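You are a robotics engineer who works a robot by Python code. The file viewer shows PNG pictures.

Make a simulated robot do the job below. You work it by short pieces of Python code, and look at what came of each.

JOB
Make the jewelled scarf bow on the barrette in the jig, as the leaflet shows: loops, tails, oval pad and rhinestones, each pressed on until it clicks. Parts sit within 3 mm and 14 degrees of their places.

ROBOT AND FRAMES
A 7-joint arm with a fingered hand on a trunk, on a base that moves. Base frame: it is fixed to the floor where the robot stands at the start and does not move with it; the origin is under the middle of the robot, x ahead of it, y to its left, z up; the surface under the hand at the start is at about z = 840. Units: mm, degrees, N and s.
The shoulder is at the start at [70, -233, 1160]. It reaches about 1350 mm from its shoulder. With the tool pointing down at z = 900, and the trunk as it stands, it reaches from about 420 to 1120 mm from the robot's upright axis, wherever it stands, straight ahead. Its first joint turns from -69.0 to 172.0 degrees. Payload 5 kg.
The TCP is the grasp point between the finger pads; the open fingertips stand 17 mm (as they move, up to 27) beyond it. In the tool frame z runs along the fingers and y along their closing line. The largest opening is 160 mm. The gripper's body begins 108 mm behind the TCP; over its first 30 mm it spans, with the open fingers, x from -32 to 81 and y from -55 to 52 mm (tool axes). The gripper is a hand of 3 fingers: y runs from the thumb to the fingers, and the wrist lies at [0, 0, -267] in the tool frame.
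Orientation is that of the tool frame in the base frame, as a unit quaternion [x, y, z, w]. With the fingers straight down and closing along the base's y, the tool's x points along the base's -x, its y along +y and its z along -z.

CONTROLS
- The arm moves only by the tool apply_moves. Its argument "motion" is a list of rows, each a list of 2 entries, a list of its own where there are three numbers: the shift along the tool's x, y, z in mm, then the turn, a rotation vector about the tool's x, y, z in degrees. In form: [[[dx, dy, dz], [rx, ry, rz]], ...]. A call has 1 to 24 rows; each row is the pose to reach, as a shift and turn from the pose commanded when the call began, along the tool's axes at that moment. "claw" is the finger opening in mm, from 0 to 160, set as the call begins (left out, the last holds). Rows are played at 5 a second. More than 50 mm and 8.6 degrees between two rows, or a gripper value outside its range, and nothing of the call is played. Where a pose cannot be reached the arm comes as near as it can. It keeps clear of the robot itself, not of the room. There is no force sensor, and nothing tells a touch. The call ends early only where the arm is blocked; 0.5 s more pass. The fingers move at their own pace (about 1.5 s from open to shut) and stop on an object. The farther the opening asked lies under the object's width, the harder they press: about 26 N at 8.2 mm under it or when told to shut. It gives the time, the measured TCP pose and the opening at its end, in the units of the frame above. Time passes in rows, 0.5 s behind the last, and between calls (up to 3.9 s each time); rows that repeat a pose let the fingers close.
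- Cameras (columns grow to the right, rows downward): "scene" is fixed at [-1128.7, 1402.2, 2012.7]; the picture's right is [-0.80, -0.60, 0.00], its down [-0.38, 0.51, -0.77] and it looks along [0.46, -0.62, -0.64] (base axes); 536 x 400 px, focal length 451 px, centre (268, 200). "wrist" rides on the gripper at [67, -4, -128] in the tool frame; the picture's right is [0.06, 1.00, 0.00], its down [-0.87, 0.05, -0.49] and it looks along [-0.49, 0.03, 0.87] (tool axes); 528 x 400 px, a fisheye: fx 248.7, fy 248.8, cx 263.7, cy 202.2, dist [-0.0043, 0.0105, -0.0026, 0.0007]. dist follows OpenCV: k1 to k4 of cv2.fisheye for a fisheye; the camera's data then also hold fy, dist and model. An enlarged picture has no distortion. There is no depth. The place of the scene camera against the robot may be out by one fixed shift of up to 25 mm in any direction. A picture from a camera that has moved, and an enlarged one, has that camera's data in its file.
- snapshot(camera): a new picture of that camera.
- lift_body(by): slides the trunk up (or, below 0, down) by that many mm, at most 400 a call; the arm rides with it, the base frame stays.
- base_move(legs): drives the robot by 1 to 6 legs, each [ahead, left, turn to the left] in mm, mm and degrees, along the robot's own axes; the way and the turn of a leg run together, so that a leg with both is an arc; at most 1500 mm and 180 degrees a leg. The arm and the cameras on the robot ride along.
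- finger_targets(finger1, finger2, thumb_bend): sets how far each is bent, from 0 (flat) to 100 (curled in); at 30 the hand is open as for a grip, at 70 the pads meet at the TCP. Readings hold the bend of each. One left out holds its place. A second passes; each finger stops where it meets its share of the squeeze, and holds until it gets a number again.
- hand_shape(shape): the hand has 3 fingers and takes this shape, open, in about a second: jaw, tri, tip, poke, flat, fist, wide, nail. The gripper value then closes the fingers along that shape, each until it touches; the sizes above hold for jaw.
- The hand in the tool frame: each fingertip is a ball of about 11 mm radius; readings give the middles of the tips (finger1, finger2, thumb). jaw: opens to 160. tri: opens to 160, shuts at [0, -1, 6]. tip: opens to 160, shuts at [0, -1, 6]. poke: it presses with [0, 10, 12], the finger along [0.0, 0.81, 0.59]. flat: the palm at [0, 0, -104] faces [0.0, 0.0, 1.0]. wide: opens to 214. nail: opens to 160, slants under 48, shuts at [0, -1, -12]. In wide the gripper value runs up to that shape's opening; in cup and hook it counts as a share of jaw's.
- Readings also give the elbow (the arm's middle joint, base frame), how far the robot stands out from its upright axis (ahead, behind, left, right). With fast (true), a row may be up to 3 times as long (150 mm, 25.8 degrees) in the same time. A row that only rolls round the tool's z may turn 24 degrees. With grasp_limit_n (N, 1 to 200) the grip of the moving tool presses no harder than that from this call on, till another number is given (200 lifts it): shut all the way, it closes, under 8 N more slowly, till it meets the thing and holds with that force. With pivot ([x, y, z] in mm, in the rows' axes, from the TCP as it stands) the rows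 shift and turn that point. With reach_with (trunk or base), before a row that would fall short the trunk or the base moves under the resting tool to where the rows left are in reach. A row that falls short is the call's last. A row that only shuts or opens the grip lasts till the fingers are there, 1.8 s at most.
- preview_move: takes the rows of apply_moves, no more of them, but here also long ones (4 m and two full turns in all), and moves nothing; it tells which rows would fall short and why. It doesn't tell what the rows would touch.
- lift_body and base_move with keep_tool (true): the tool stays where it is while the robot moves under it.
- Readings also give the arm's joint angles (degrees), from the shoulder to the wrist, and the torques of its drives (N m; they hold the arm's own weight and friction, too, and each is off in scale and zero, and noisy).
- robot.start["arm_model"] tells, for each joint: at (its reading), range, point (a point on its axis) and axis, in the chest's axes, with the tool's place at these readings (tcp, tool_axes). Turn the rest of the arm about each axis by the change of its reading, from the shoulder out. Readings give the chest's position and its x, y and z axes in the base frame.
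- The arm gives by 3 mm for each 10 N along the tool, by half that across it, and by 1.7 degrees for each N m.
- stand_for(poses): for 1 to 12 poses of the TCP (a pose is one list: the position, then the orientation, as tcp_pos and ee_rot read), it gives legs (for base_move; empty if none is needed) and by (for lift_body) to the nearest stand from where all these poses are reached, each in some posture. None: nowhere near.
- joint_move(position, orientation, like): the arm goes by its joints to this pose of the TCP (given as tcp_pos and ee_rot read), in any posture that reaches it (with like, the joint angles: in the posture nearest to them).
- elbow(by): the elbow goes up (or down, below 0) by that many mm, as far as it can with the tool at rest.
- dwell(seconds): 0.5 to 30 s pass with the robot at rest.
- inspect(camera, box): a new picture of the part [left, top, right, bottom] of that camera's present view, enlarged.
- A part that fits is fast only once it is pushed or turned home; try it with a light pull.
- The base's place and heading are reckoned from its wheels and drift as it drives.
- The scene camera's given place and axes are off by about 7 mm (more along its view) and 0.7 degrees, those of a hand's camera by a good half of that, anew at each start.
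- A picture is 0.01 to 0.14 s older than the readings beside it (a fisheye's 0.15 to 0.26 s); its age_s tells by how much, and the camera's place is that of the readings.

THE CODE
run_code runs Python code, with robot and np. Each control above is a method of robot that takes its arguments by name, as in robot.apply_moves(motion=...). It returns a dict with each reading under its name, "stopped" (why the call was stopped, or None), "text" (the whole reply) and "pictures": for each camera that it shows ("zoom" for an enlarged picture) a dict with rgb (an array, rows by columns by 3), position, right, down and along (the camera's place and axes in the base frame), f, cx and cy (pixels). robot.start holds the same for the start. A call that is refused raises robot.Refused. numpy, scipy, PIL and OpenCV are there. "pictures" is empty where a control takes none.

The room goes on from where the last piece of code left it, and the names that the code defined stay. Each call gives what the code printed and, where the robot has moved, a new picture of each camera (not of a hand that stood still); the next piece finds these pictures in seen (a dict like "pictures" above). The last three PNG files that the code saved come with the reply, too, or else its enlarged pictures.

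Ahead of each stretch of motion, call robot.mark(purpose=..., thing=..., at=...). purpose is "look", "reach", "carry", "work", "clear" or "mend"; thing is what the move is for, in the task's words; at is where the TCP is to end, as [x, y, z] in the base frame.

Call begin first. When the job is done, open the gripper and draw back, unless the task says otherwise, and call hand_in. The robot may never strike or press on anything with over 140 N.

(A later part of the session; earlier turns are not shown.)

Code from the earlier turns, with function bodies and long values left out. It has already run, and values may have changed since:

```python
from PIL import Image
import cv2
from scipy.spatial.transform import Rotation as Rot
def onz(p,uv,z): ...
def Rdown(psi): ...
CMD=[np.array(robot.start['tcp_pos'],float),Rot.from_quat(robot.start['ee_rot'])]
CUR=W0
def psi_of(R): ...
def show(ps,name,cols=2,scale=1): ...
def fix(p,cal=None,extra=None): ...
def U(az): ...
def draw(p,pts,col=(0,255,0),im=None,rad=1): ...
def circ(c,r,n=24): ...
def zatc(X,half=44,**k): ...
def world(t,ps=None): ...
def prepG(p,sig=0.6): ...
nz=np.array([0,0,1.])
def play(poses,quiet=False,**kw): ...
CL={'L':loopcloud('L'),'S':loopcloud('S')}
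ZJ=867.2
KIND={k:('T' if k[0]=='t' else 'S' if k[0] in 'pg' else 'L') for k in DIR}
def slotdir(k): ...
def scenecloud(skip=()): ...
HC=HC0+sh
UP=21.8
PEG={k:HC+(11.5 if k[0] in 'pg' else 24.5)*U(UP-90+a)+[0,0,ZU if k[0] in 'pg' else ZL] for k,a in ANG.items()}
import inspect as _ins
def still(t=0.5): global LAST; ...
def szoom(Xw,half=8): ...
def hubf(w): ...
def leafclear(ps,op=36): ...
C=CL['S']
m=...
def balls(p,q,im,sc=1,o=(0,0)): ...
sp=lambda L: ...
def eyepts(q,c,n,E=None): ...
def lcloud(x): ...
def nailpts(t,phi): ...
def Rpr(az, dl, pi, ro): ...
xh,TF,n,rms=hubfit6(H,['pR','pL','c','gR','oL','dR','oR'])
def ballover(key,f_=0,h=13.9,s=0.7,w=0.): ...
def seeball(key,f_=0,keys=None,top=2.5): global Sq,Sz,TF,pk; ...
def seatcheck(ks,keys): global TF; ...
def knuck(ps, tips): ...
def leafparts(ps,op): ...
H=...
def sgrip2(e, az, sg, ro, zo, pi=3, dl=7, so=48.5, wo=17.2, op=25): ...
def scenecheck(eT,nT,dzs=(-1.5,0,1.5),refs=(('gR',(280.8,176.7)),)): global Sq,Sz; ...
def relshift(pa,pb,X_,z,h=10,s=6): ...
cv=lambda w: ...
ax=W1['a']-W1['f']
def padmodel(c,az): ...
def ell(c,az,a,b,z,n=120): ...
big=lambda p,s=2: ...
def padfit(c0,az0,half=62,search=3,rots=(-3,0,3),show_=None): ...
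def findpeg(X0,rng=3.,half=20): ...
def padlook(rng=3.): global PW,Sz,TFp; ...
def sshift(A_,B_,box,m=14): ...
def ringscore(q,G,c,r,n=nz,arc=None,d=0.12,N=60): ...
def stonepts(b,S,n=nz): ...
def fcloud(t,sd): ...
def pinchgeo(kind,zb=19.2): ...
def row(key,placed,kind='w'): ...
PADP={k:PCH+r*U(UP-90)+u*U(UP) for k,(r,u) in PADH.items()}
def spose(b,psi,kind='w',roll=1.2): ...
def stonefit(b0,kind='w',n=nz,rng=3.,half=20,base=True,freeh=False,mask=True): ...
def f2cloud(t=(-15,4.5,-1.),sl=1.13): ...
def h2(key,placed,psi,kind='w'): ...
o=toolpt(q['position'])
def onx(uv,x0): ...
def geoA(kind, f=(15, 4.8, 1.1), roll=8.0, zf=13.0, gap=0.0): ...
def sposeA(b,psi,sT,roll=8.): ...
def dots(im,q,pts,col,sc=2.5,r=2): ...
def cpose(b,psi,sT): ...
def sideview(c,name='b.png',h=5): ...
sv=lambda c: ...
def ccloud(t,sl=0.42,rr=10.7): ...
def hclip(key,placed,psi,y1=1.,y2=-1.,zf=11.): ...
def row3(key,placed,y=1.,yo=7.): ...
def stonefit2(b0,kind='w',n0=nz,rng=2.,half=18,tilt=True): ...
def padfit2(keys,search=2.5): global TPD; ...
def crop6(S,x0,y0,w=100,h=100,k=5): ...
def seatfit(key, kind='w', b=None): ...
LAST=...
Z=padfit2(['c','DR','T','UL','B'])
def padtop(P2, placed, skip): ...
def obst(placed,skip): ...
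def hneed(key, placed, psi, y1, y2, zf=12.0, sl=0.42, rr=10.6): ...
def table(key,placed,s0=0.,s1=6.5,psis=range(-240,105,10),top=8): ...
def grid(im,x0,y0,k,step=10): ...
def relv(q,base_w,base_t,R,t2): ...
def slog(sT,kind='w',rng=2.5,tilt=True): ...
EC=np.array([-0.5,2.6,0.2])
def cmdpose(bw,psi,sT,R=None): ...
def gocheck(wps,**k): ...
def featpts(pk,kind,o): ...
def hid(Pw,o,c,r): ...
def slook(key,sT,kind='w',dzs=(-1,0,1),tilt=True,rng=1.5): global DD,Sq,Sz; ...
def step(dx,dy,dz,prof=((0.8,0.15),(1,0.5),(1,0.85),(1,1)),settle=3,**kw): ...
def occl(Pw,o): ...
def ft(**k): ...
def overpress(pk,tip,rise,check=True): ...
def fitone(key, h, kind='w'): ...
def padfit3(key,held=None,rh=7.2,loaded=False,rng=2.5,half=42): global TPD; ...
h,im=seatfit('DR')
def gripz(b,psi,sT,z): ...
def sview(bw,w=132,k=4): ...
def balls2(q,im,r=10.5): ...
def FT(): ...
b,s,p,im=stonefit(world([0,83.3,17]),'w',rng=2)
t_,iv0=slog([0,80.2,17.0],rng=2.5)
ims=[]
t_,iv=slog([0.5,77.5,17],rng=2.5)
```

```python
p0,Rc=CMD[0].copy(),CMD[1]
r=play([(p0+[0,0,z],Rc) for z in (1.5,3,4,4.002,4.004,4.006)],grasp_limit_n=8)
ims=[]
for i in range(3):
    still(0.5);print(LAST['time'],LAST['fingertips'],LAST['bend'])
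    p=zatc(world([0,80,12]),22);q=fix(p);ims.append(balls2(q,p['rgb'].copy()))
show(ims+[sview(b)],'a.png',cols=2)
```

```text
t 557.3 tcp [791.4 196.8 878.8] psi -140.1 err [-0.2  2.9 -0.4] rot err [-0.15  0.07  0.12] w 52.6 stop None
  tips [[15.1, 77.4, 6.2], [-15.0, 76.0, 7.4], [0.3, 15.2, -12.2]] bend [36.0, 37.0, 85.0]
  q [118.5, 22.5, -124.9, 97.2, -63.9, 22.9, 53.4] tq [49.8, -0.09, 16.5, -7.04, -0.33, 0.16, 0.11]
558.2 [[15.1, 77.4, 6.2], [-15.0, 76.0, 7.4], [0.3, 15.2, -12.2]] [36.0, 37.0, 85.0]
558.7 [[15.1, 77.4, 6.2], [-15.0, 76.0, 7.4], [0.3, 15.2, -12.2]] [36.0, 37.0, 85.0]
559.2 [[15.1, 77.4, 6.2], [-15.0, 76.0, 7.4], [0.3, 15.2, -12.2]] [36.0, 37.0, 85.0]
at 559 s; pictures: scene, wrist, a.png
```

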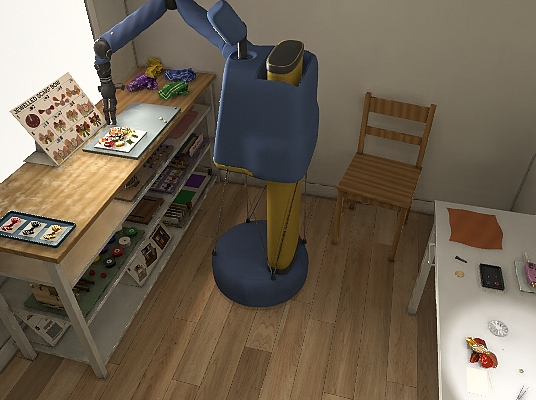

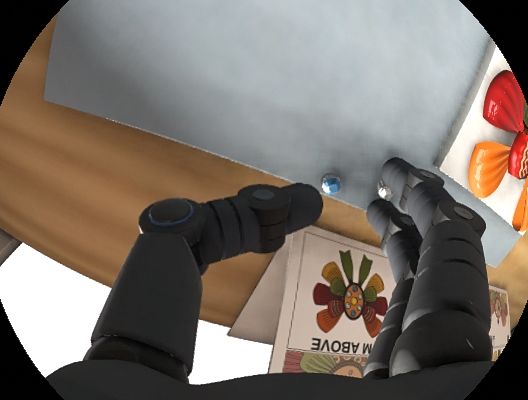

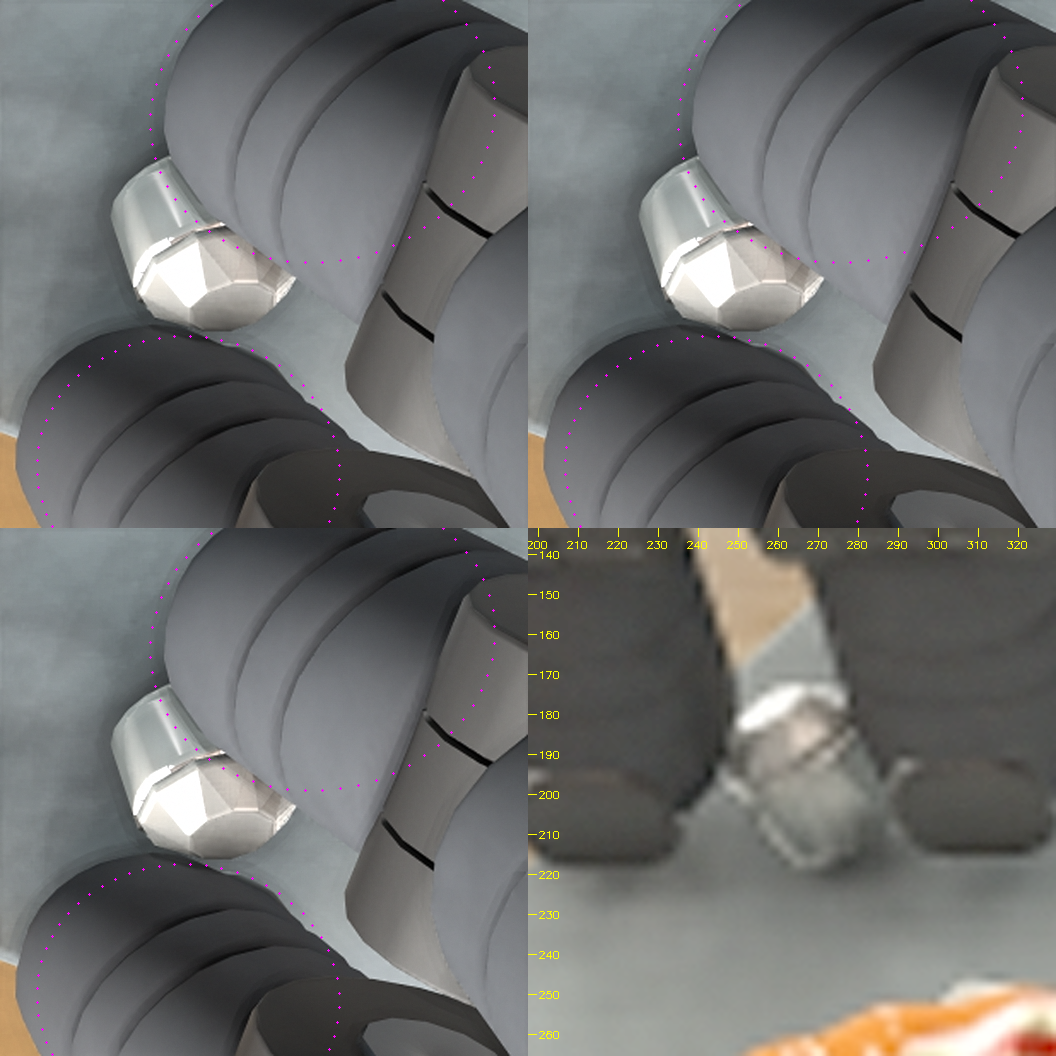

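```python
r=step(0,0,876.0-CMD[0][2],prof=((1,0.5),(1,0.9),(1,1)),settle=1)
r=ft(finger1=33.2,finger2=40.2)
still(0.7);print(LAST['fingertips'],LAST['bend'])
t_,iv=slog([0.5,77,17.5],rng=3.5)
p=zatc(world([0,78,12]),22);q=fix(p)
show([iv,balls2(q,p['rgb'].copy()),sview(b)],'a.png',cols=3)
```

```text
t 560.1 tcp [791.4 197.2 876.6] psi -140.0 err [-0.2  3.3  0.6] rot err [-0.36 -0.01  0.01] w 53.3 stop None
  tips [[15.3, 79.6, 5.7], [-15.0, 76.0, 7.4], [0.3, 15.2, -12.2]] bend [36.0, 37.0, 85.0]
  q [118.3, 22.7, -124.9, 97.1, -63.7, 22.9, 53.2] tq [47.5, -0.01, 13.84, -8.29, -0.07, 0.01, 0.24]
t 561.4 tcp [791.5 196.8 876.4] psi -140.0 err [-0.1  2.9  0.4] rot err [-0.15  0.07  0.01] w 59.2 stop None
  tips [[14.6, 85.8, 6.3], [-15.4, 71.3, 6.8], [0.3, 15.2, -12.2]] bend [33.0, 40.0, 85.0]
  q [118.3, 22.6, -124.9, 97.1, -63.7, 22.8, 53.4] tq [50.56, 1.52, 15.38, -6.8, -0.46, 0.01, 0.0]
[[14.7, 83.0, 5.7], [-15.3, 69.9, 6.0], [0.3, 15.2, -12.2]] [34.0, 40.0, 85.0]
stone [-0.48 79.47 17.5 ] tilt [ 1.8 -2. ] score 5.80
at 562 s; pictures: scene, wrist, a.png
```

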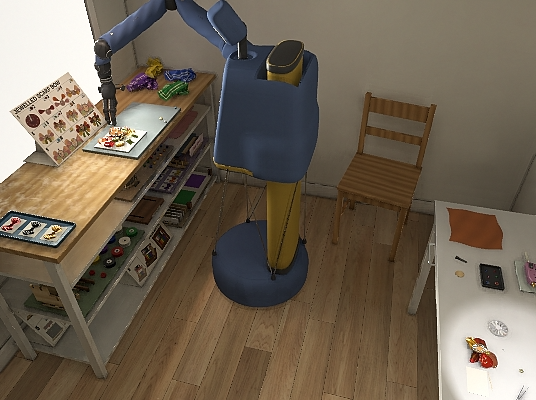

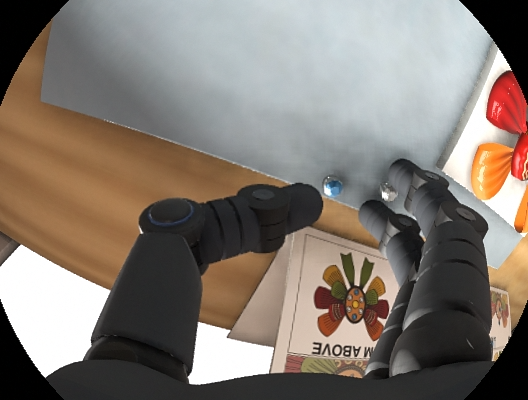

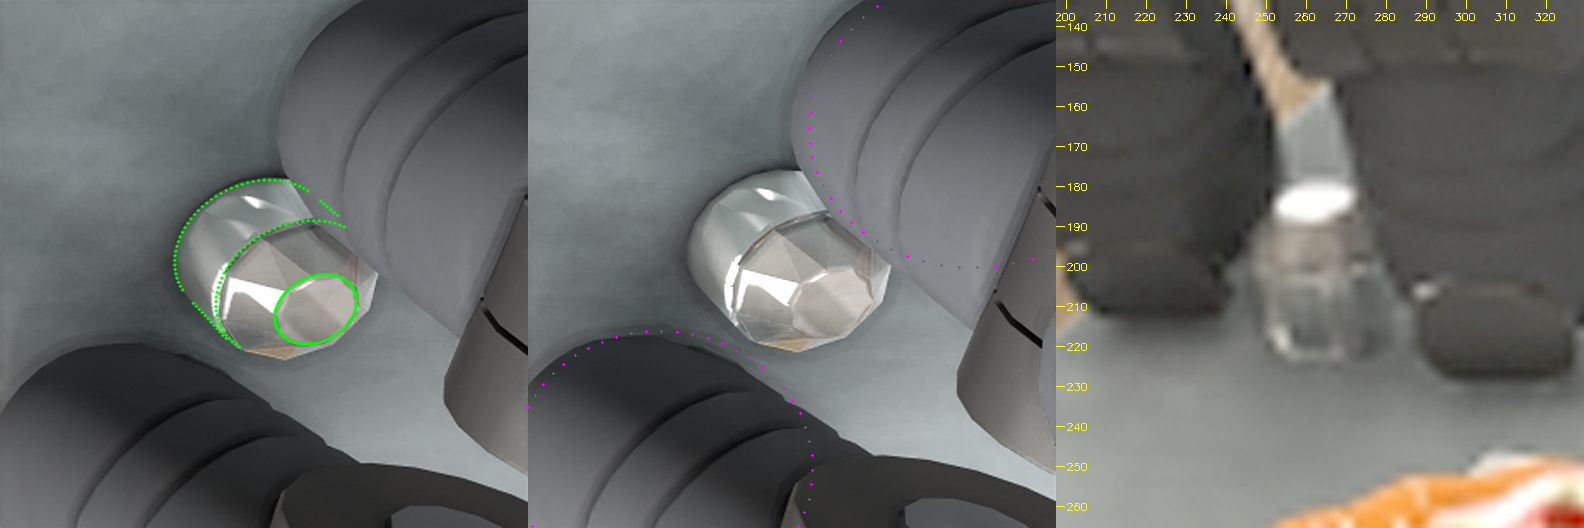

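```python
r=ft(finger2=38.2)
t_,iv0=slog(t_,rng=2)
r=ft(finger1=38.2)
ims=[]
for i in range(3):
    still(0.5);print(LAST['time'],LAST['fingertips'],LAST['bend'])
    p=zatc(world([0,76,12]),22);q=fix(p);ims.append(balls2(q,p['rgb'].copy()))
t_,iv=slog([0,75.3,17.3],rng=2.5)
show(ims+[iv0,iv,sview(b)],'a.png',cols=3)
```

```text
t 563.2 tcp [792.1 197.6 874.8] psi -140.1 err [ 0.5  3.7 -1.2] rot err [-0.11 -0.04  0.12] w 58.1 stop None
  tips [[14.9, 84.0, 6.0], [-14.7, 75.9, 6.0], [0.3, 15.2, -12.2]] bend [33.0, 37.0, 85.0]
  q [118.3, 22.6, -124.9, 97.2, -63.8, 22.7, 53.4] tq [50.72, -1.51, 14.88, -7.01, -0.46, 0.0, 0.22]
stone [-0.25 79.66 17.49] tilt [ 2.5 -1. ] score 6.31
t 564.7 tcp [791.1 198.3 876.3] psi -140.0 err [-0.5  4.4  0.3] rot err [-0.22 -0.08  0.01] w 48.6 stop None
  tips [[15.0, 74.7, 6.8], [-14.4, 74.0, 6.8], [0.3, 15.2, -12.2]] bend [38.0, 38.0, 85.0]
  q [118.3, 22.6, -124.9, 97.2, -63.7, 22.8, 53.4] tq [49.94, 0.63, 14.36, -8.29, -0.41, 0.01, -0.04]
565.2 [[15.4, 75.3, 6.5], [-14.8, 75.3, 6.3], [0.3, 15.2, -12.2]] [38.0, 38.0, 85.0]
565.7 [[15.0, 76.2, 7.0], [-14.8, 75.3, 6.3], [0.3, 15.2, -12.2]] [38.0, 38.0, 85.0]
566.2 [[15.0, 76.2, 7.0], [-14.8, 75.3, 6.3], [0.3, 15.2, -12.2]] [38.0, 38.0, 85.0]
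stone [-0.45 73.7  17.28] tilt [1.9 4.5] score 6.47
at 566 s; pictures: scene, wrist, a.png
```

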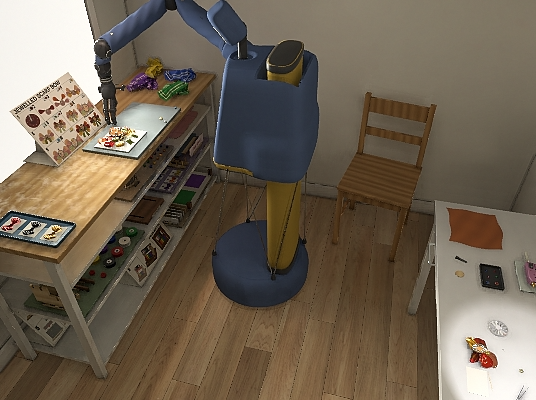

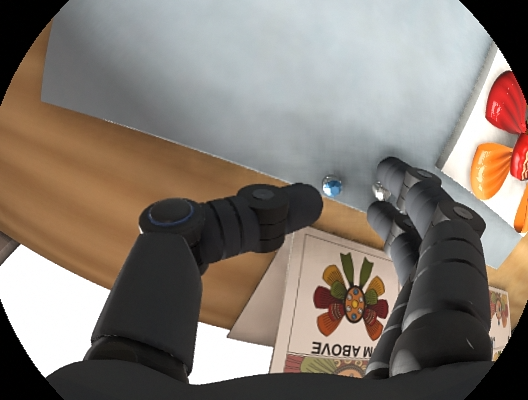

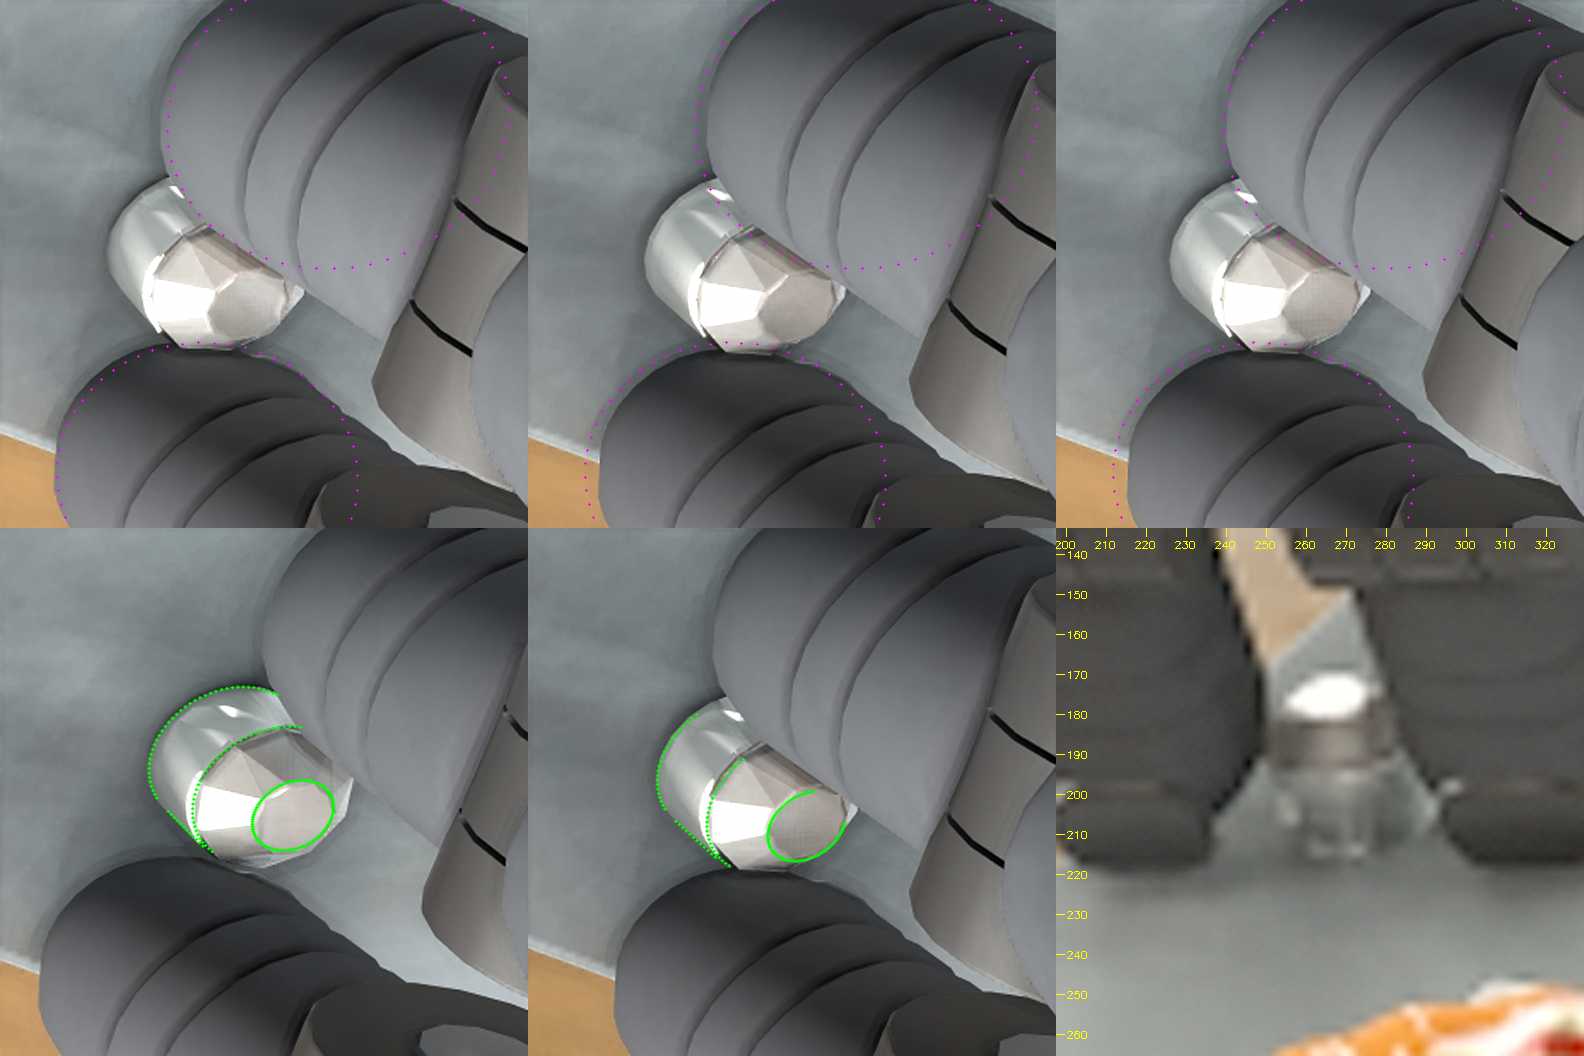

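```python
robot.mark(purpose='carry',thing='third white rhinestone to the upper right peg',at=[690,315,917])
p0,Rc=CMD[0].copy(),CMD[1]
r=play([(p0+[0,0,z],Rc) for z in (1,3,7,10,10.002,10.004)])
t_,iv=slog(t_)
show([iv,sview(world(t_))],'a.png',cols=3)
for psi in (-100,-95,-90,-85,-80,-75):
    print(psi,[ (sg,[round(float(hneed('UR',['DL','DR'],psi,0.7+sg*s,0.7-sg*s,zf=10.7,rr=10.5,sl=0.48)),1) for s in (0,2,4,6.5)]) for sg in (1,-1)])
```

```text
t 567.7 tcp [790.4 198.1 885.2] psi -140.0 err [-1.2  4.2 -0.8] rot err [0.   0.   0.01] w 49.2 stop None
  tips [[14.7, 74.2, 7.1], [-14.8, 75.3, 6.3], [0.3, 15.2, -12.2]] bend [38.0, 38.0, 85.0]
  q [118.9, 22.6, -124.6, 97.1, -64.4, 23.3, 53.3] tq [48.87, -0.34, 14.9, -7.35, -0.26, 0.29, 0.07]
stone [-0.81 73.41 17.23] tilt [6.1 4.5] score 6.24
-100 [(1, [2.2, 2.7, 2.9, 7.9]), (-1, [2.2, 1.2, -0.2, -0.2])]
-95 [(1, [1.6, 2.4, 2.9, 6.0]), (-1, [1.6, 0.1, -0.2, -0.2])]
-90 [(1, [0.6, 1.9, 2.7, 4.7]), (-1, [0.6, -0.2, -0.2, 1.2])]
-85 [(1, [-0.2, 1.2, 2.3, 3.1]), (-1, [-0.2, -0.2, -0.2, 2.3])]
-80 [(1, [-0.2, 0.1, 1.7, 2.8]), (-1, [-0.2, -0.2, 0.2, 3.1])]
-75 [(1, [-0.2, -0.2, 0.8, 2.4]), (-1, [-0.2, -0.2, 2.5, 3.5])]
at 568 s; pictures: scene, wrist, a.png
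```

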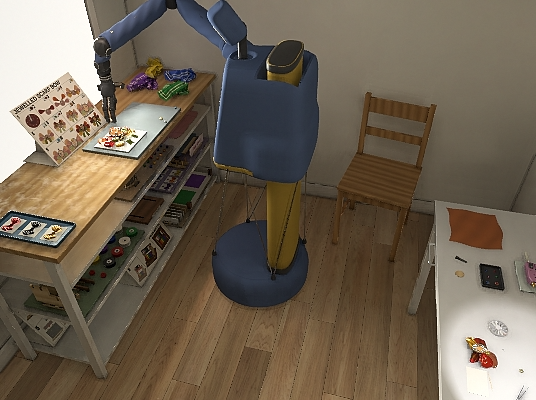

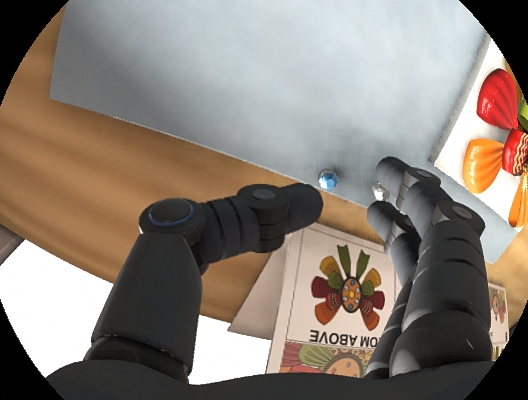

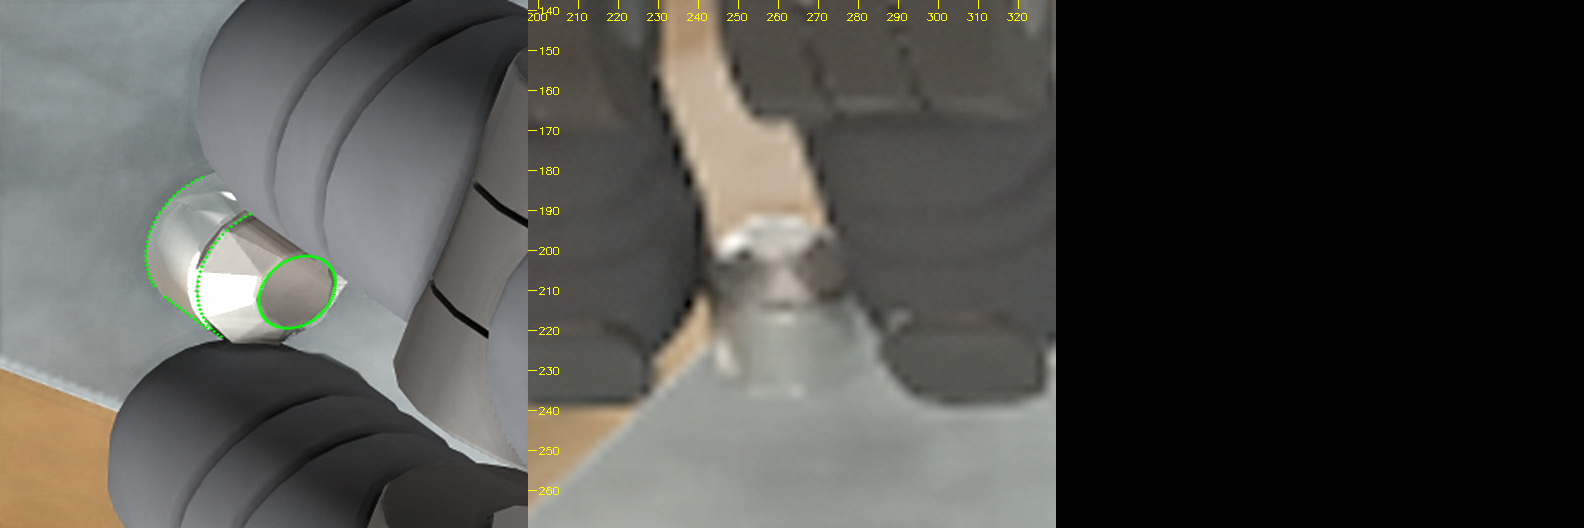

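```python
sT=np.array([-0.4,72.9,16.3]);psD=-92.
tg=PADP['UR']+[0,0,4.2]
up=(CMD[0]+[-3,2,44],CMD[1]*Rot.from_euler('z',-6,degrees=True));over=cmdpose(tg+[4,-2,11],psD-2,sT);hov=cmdpose(tg,psD,sT)
print(up[0],psi_of(up[1]),over[0],hov[0],leafclear(hov,op=30),leafclear(up,op=30))
robot.mark(purpose='carry',thing='third white rhinestone to the upper right peg',at=list(np.round(hov[0]-[0,0,6],1)))
r=gocheck([up,over,hov],v=30,w=6)
still()
SKIP=()
tp_,n_=slook('UR',sT,dzs=(-1.,0,1.),rng=1.5)
```

```text
[788.60328226 195.93634554 930.002     ] -134.0 [694.39407408 315.63056448 934.3       ] [690.5411889 320.1709074 923.3      ] 73.9 50.4
t 570.2 tcp [689.2 322.4 923.9] psi -91.9 err [-1.3  2.2  0.6] rot err [ 0.08 -0.08 -0.06] w 49.2 stop None
  tips [[15.7, 75.1, 5.6], [-14.4, 74.6, 6.0], [0.3, 15.2, -12.2]] bend [38.0, 38.0, 85.0]
  q [123.1, 10.2, -122.9, 98.2, -59.5, 28.2, 19.6] tq [48.14, 3.35, 12.99, -9.52, -0.12, -0.09, 0.04]
pad fit [ 0.1   0.38  0.2  -0.22] score 5.79 88 pts; UR peg in tool [ 1.19 72.92 20.4 ]
stone base [-0.81 73.11 16.25] axis (tool x,y) [-2.8  7.4] 3.16
-1.0 base minus seat (tool x, tool y, up) [-2.46  0.77  6.5 ]
0 base minus seat (tool x, tool y, up) [-1.99  0.2   7.5 ]
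1.0 base minus seat (tool x, tool y, up) [-1.53 -0.36  8.5 ]
at 571 s; pictures: scene, wrist, b.png, a.png
```

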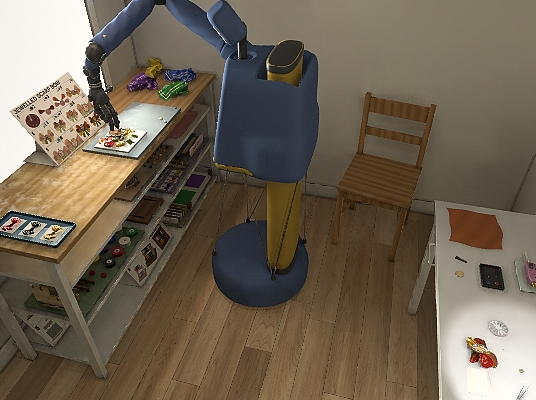

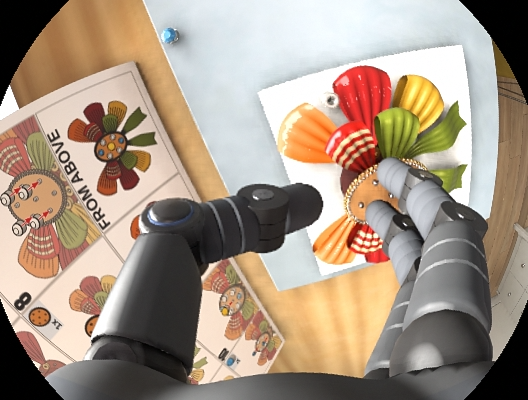

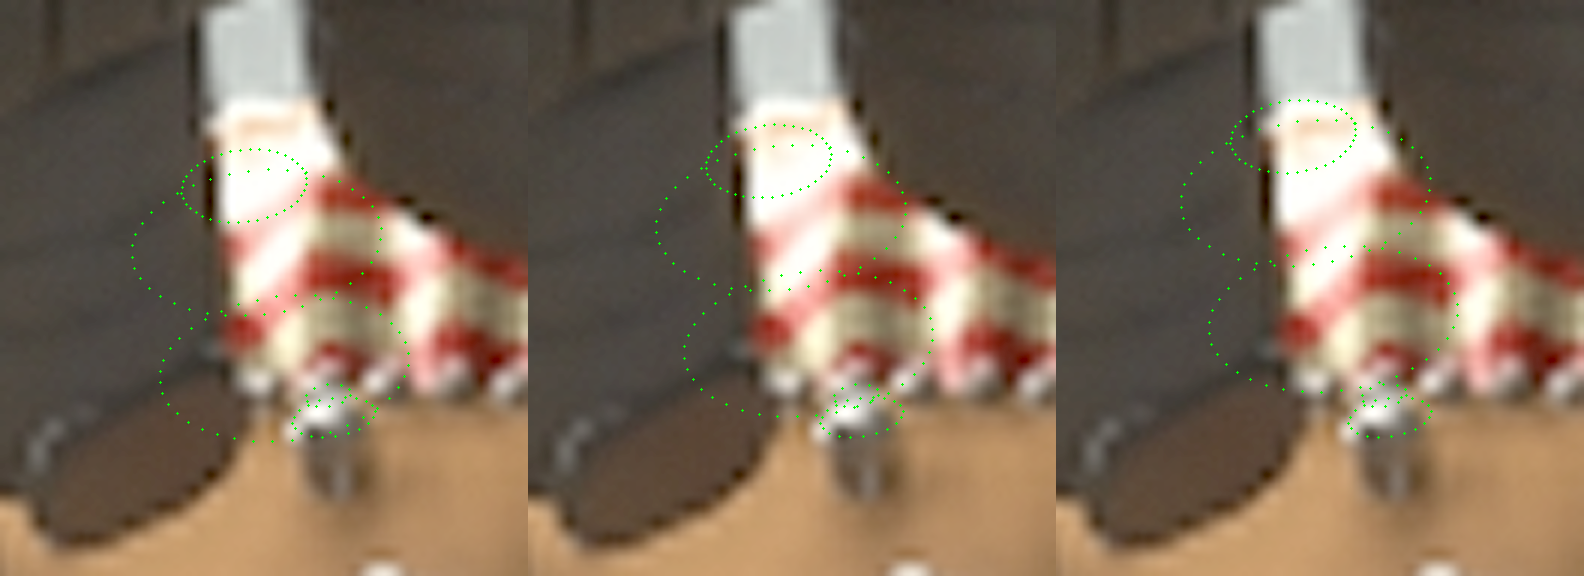

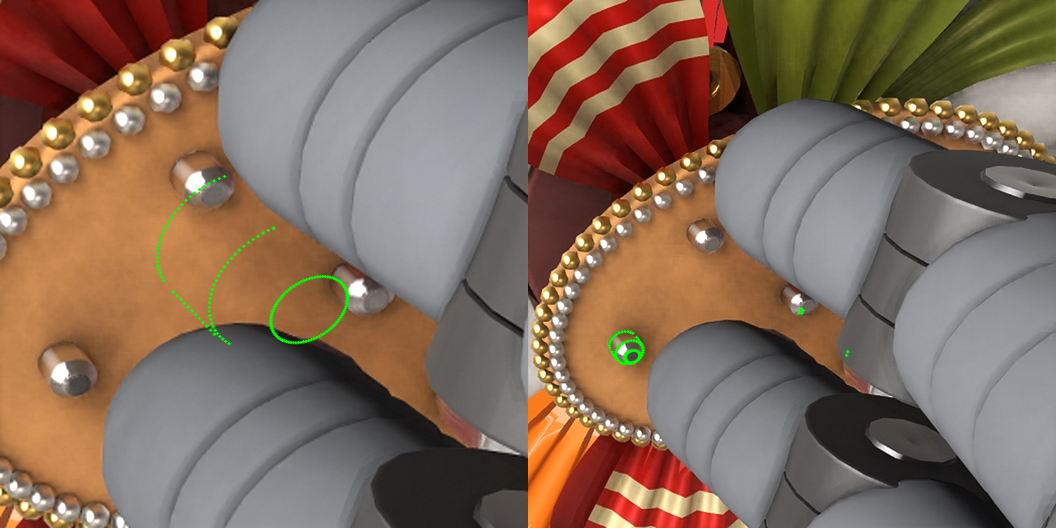

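```python
X=onz(fix(CUR),[331,101],872) if True else None
print(X,hubf(np.ravel(X)))
X=np.ravel(X)
z1=zatc(X,16);z2=zatc(X,45);S=szoom(X,10)
show([z1['rgb'],z2['rgb'],S['rgb']],'a.png',cols=3)
```

```text
[649.40830798 274.97863585 872.        ] [ 74.7  22.1 872. ]
at 571 s; pictures: a.png
```

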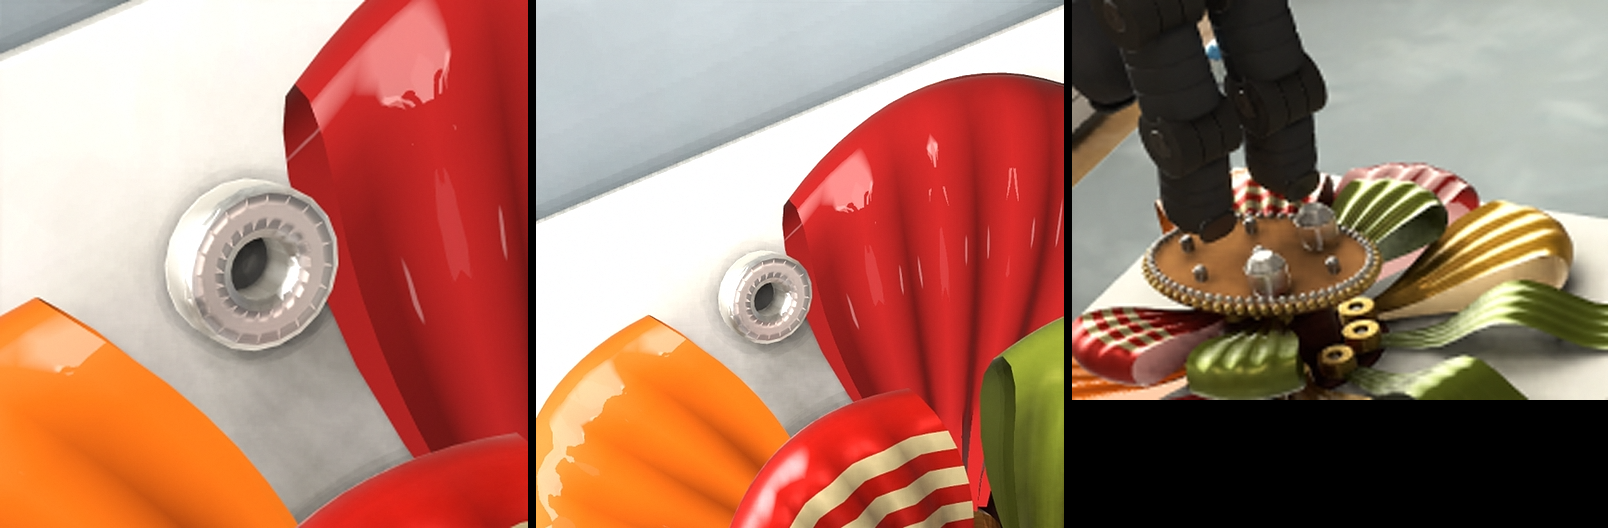

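```python
import linecache,re
ks=[k for k in linecache.cache if not k.endswith('.py')]
print(len(ks),ks[:3],ks[-3:])
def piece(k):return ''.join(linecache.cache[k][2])
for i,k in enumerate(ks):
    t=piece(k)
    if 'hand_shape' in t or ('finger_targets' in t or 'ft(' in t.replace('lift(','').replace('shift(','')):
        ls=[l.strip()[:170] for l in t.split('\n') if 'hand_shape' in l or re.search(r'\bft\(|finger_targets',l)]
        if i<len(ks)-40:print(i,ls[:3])
```

```text
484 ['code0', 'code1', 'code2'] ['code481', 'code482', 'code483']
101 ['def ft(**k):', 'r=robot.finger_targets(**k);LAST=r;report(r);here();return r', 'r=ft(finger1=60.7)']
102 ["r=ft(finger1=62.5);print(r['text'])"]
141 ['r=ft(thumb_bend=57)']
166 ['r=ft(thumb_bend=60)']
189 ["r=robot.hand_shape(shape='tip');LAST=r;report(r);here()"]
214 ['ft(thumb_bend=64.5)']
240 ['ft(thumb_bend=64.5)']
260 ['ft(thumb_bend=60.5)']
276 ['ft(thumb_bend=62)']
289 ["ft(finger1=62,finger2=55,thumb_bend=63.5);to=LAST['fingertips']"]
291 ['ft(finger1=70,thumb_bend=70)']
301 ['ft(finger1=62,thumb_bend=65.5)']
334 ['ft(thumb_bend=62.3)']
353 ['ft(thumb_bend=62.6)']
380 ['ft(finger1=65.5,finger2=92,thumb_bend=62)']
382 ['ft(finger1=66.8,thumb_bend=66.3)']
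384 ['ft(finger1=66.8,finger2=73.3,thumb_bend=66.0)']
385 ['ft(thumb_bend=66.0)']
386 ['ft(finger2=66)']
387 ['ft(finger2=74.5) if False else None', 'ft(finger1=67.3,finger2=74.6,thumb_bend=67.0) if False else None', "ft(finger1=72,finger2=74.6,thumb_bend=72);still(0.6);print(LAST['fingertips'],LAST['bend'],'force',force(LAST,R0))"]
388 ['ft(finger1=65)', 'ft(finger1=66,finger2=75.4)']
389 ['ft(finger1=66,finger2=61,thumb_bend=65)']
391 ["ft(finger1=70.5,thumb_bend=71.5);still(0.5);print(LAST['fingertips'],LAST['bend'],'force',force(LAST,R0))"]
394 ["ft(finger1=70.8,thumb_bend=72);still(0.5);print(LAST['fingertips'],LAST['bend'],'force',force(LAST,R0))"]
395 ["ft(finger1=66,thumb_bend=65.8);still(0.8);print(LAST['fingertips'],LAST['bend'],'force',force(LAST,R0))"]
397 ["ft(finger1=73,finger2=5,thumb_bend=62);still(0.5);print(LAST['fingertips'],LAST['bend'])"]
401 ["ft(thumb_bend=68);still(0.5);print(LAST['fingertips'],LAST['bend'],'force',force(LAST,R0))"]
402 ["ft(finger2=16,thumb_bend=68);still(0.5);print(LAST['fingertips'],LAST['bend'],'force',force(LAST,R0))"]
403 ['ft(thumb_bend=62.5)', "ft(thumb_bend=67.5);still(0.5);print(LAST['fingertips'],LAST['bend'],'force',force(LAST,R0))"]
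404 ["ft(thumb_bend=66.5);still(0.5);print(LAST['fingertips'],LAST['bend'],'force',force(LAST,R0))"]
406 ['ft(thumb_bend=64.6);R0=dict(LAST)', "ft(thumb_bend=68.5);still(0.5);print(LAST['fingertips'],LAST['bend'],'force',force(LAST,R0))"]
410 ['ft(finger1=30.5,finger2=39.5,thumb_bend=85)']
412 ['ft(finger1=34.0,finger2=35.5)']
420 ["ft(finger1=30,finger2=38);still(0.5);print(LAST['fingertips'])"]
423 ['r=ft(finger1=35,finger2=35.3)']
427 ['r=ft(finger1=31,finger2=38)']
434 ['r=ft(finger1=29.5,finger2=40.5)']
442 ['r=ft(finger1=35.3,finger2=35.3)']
at 571 s; pictures: none, as the robot has not moved
```

```python
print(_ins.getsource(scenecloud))
def upfit(c0,half=18,rng=3.):
    # stone standing on its table: c0 is the middle of its base, which faces up
    p=zatc(np.array(c0)-[0,0,3],half);q=fix(p)
    def sc(G,x,d):c=c0+[x[0],x[1],0];return ringscore(q,G,c,5.75,nz,d=d)+0.7*ringscore(q,G,c,3.45,nz,d=d)+ringscore(q,G,c-[0,0,7.6],6.0,nz,arc=0.3,d=d)
    G=prepG(p,2.2);g=np.arange(-rng,rng+.01,0.25);s,u,v=max((sc(G,(u,v),0.25),u,v) for u in g for v in g)
    G=prepG(p,1.2);g=np.arange(-.3,.31,0.05);s,u,v=max((sc(G,(u+a,v+c),0.14),u+a,v+c) for a in g for c in g)
    c=c0+[u,v,0];return c,s,draw(p,np.vstack([circ(c,5.75,40),circ(c,3.45,30),circ(c-[0,0,7.6],6,40)]))
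c0=onz(fix(CUR),[332,102],ZJ+11.3);cU,s,im=upfit(c0);print(cU,hubf(cU),s,ZJ)
C=scenecloud();H=np.c_[(C-HC)@U(UP-90),(C-HC)@U(UP),C[:,2]-ZJ];m=(H[:,0]>30)&(H[:,1]>-15)&(H[:,1]<70)
import matplotlib;matplotlib.use('Agg');import matplotlib.pyplot as plt
fig,ax=plt.subplots(figsize=(8,7));o=np.argsort(H[m,2]);sc_=ax.scatter(H[m,0][o],H[m,1][o],c=H[m,2][o],s=14,cmap='turbo');plt.colorbar(sc_);h=hubf(cU);ax.add_patch(plt.Circle(h[:2],6,fill=False));ax.plot([95,95,30],[-15,70,70],'k');ax.set_aspect('equal');ax.grid();fig.savefig('b.png',dpi=90)
Z=zatc(cU,45);show([im,draw(Z,C[m&(np.linalg.norm(C-cU,axis=1)<32)][::2])],'a.png')
```

```text
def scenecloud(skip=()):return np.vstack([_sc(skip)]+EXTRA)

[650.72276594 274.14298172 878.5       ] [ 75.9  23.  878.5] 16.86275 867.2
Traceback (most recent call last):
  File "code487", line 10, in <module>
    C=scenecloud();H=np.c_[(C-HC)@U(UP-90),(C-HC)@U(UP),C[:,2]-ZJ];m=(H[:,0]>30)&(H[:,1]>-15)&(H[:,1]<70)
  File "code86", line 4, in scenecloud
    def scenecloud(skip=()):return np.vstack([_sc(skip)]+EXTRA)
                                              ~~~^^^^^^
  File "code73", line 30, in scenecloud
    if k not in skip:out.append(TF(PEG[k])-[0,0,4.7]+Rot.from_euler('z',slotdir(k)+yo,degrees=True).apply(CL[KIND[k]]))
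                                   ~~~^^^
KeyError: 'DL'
at 571 s; pictures: 2603_zoom.png
```

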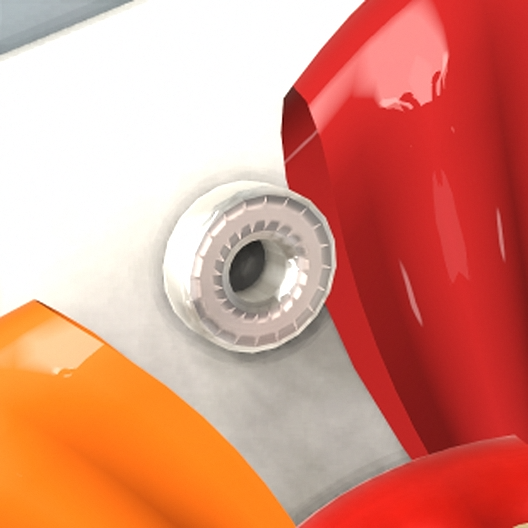

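```python
LOOPS={'dR':1.0,'dL':0.0,'oR':4.0,'oL':-3.0,'yR':-0.5,'yL':2.2,'tL':2.0,'tR':3.0,'gR':2.0,'gL':1.5,'pR':4.5,'pL':-4.4}
def loopcloud(keys=None):
    return np.vstack([TF(PEG[k])-[0,0,4.7]+Rot.from_euler('z',slotdir(k)+yo,degrees=True).apply(CL[KIND[k]]) for k,yo in LOOPS.items() if keys is None or k in keys])
C=loopcloud();H=np.c_[(C-HC)@U(UP-90),(C-HC)@U(UP),C[:,2]-ZJ];m=(H[:,0]>30)&(H[:,1]>-15)&(H[:,1]<70)
Wd=np.full((900,800,3),255,np.uint8);sc_=10
def hp(r,u):return (int((r-25)*sc_),int((72-u)*sc_))
for r_,u_,z_ in H[m][np.argsort(H[m,2])]:
    col=cv2.applyColorMap(np.uint8([[np.clip(z_/32*255,0,255)]]),cv2.COLORMAP_TURBO)[0,0][::-1];cv2.circle(Wd,hp(r_,u_),5,tuple(int(x) for x in col),-1)
for z_ in range(0,33,4):
    col=cv2.applyColorMap(np.uint8([[np.clip(z_/32*255,0,255)]]),cv2.COLORMAP_TURBO)[0,0][::-1];cv2.putText(Wd,str(z_),(740,60+z_*8),0,0.7,tuple(int(x) for x in col),2)
for r_ in range(30,101,10):cv2.line(Wd,hp(r_,70),hp(r_,-15),(200,200,200),1);cv2.putText(Wd,str(r_),hp(r_,-16),0,0.5,(0,0,0),1)
for u_ in range(-10,71,10):cv2.line(Wd,hp(30,u_),hp(95,u_),(200,200,200),1);cv2.putText(Wd,str(u_),hp(26,u_),0,0.5,(0,0,0),1)
h=hubf(cU);cv2.circle(Wd,hp(*h[:2]),60,(0,0,0),2);cv2.line(Wd,hp(95,70),hp(95,-15),(0,0,0),2)
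Image.fromarray(Wd).save('b.png')
Z=zatc(cU,45);show([im,draw(Z,C[m&(np.linalg.norm(C-cU,axis=1)<40)][::2])],'a.png');print(len(C))
```

```text
86856
at 571 s; pictures: b.png, a.png
```

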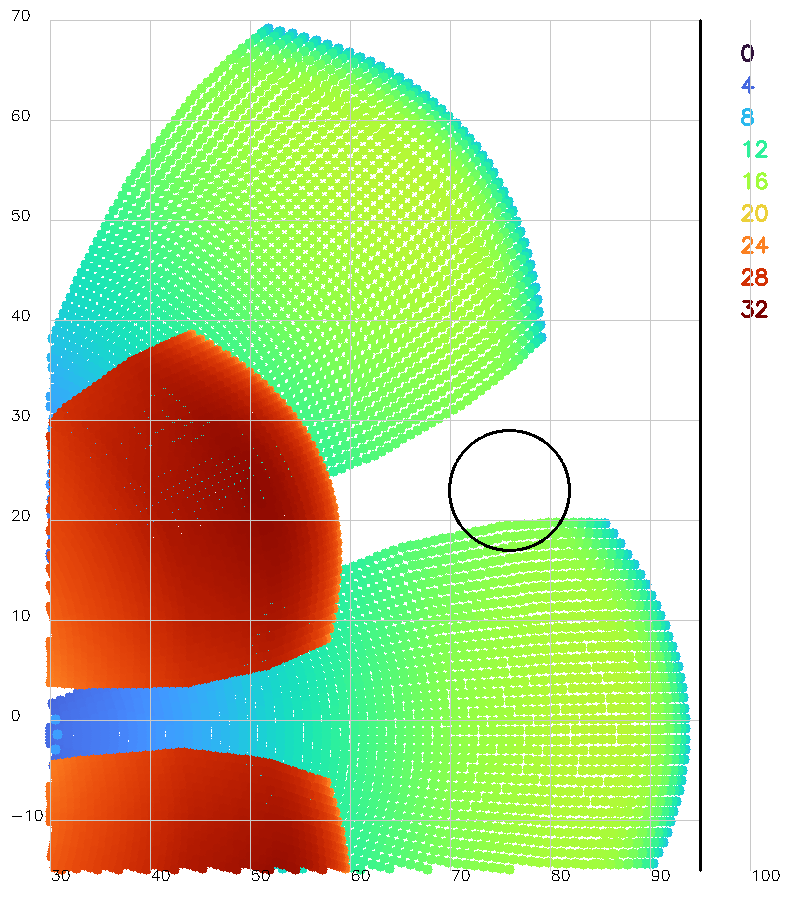

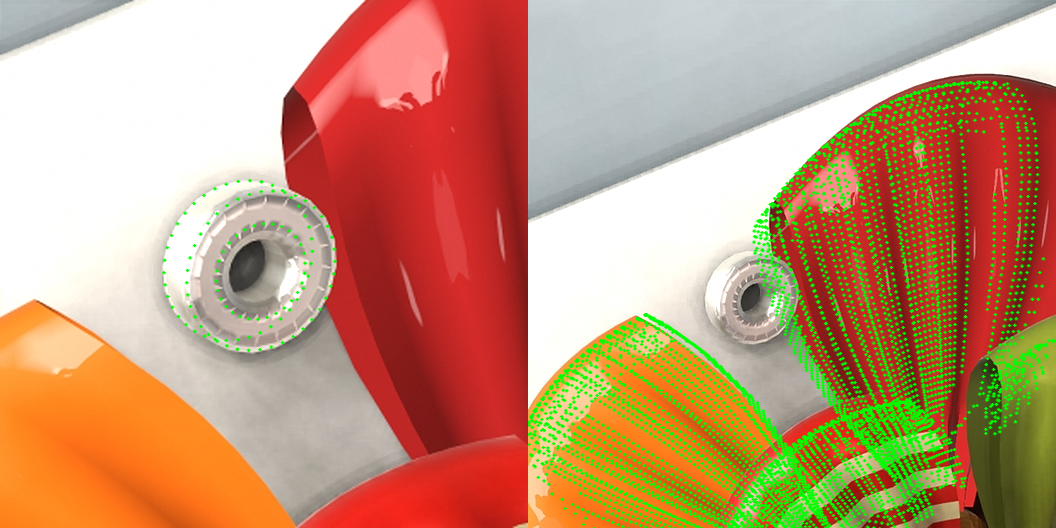

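```python
V1=dict(CUR);ZV1=zatc(cU,30)
def hubw(r,u,z):return np.r_[(HC+r*U(UP-90)+u*U(UP))[:2],z]
RP=Rdown(-138)*Rot.from_euler('x',8,degrees=True);print('tool y in base',RP.apply([0,1,0]))
def tippose(cw,t,R):return (np.array(cw)-EC-R.apply(t),R)
T1=np.array([15,91,6.])
hv=tippose(hubw(79,24,ZJ+50),T1,RP);up=(CMD[0]+[2,-2,22],CMD[1]);print(hv[0],leafclear(hv,op=30))
for t in ([15,91,6],[-15,41,6],[0,15,-12],[-15,75,6]):print(hubf(hv[0]+EC+RP.apply(t)))
```

```text
tool y in base [-0.66261867  0.73591259 -0.1391731 ]
[724.20844062 212.75191565 935.6063606 ] 102.6
[ 79.   24.  917.2]
[115.1  69.3 924.2]
[142.1  63.2 945.6]
[ 83.5  57.6 919.4]
at 571 s; pictures: 2605_zoom.png
```

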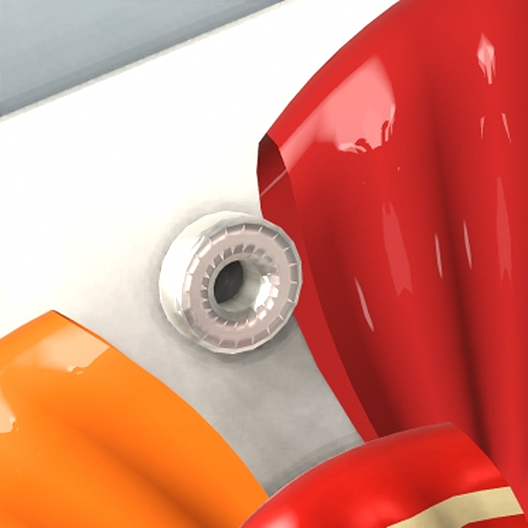

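```python
RP=Rdown(-138)*Rot.from_euler('x',-8,degrees=True)
hv=tippose(hubw(79,24,ZJ+48),T1,RP);print(hv[0],leafclear(hv,op=30))
for t in ([15,91,6],[-15,41,6],[0,15,-12],[-15,75,6]):print(hubf(hv[0]+EC+RP.apply(t)))
robot.mark(purpose='mend',thing='third white rhinestone: fetch it out from between the loops',at=list(np.round(hv[0],1)))
mid=((up[0]+hv[0])/2+[0,0,8],Rdown(-115)*Rot.from_euler('x',-4,degrees=True))
r=gocheck([up,mid,hv],v=40,w=8)
r=ft(finger1=30,finger2=55)
ZV2=zatc(cU,30);V2=dict(CUR)
c2,s,im=upfit(cU);print(c2,hubf(c2),s)
show([ZV1['rgb'],ZV2['rgb'],im],'a.png',cols=3)
```

```text
[725.32594039 211.51080641 908.27685623] 84.5
[ 79.   24.  915.2]
[115.1  69.3 908.2]
[146.8  64.9 922.4]
[ 83.5  57.6 913. ]
t 572.8 tcp [723.9 214.5 907.5] psi -138.0 err [-1.4  3.  -0.8] rot err [-0.1  -0.04  0.04] w 49.2 stop None
  tips [[15.7, 75.1, 5.6], [-14.4, 74.6, 6.0], [0.3, 15.2, -12.2]] bend [38.0, 38.0, 85.0]
  q [118.7, 26.9, -119.3, 103.9, -61.8, 25.2, 56.7] tq [48.88, -1.29, 16.37, -6.4, 0.0, 0.23, 0.02]
t 574.1 tcp [723.9 214.4 907.7] psi -138.1 err [-1.4  2.9 -0.6] rot err [-0.06 -0.15  0.03] w 53.4 stop None
  tips [[14.4, 78.2, 8.6], [-14.8, 53.0, 10.0], [0.3, 15.2, -12.2]] bend [36.0, 48.0, 85.0]
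  q [118.8, 26.9, -119.3, 103.9, -61.8, 25.2, 56.6] tq [47.37, -1.66, 16.08, -8.0, -0.06, 0.2, 0.08]
[649.97276594 275.14298172 878.5       ] [ 74.7  22.6 878.5] 12.73012
at 574 s; pictures: scene, wrist, a.png
```

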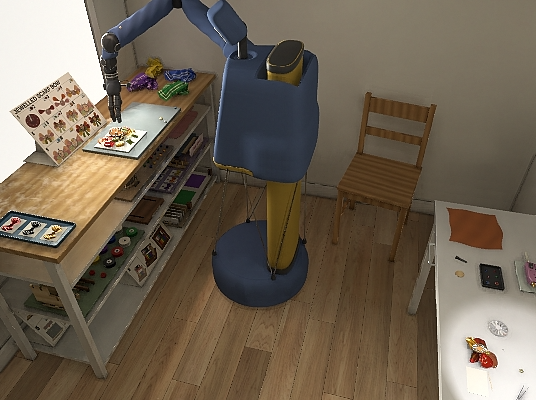

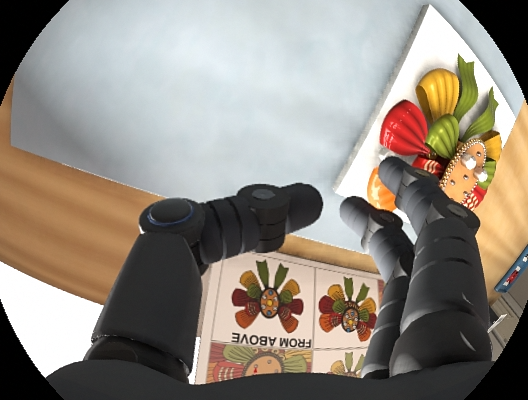

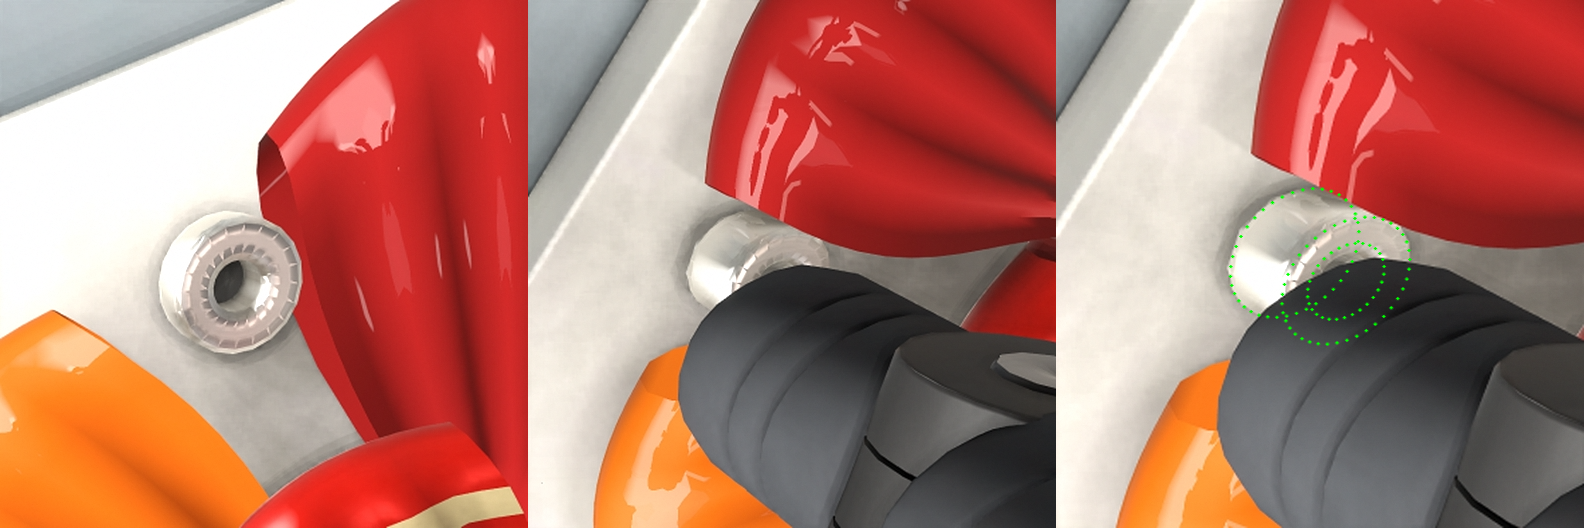

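```python
still(1.5);print(LAST['fingertips'],LAST['bend'])
ZV2=zatc(cU,30);V2=dict(CUR)
c2,s,im=upfit(cU);print(c2,hubf(c2),s)
show([grid(ZV1['rgb'],0,0,1,50),grid(ZV2['rgb'],0,0,1,50)],'a.png',cols=2,scale=1.5)
print(hubf(fix(ZV1)['position']),hubf(fix(ZV2)['position']))
```

```text
[[15.1, 89.7, 7.2], [-14.5, 41.3, 6.2], [-0.7, 14.6, -14.9]] [30.0, 55.0, 86.0]
[649.92276594 274.99298172 878.5       ] [ 74.8  22.5 878.5] 15.701429
[ 107.    58.  1047.7] [ 205.    16.7 1030.2]
at 576 s; pictures: scene, wrist, a.png
```

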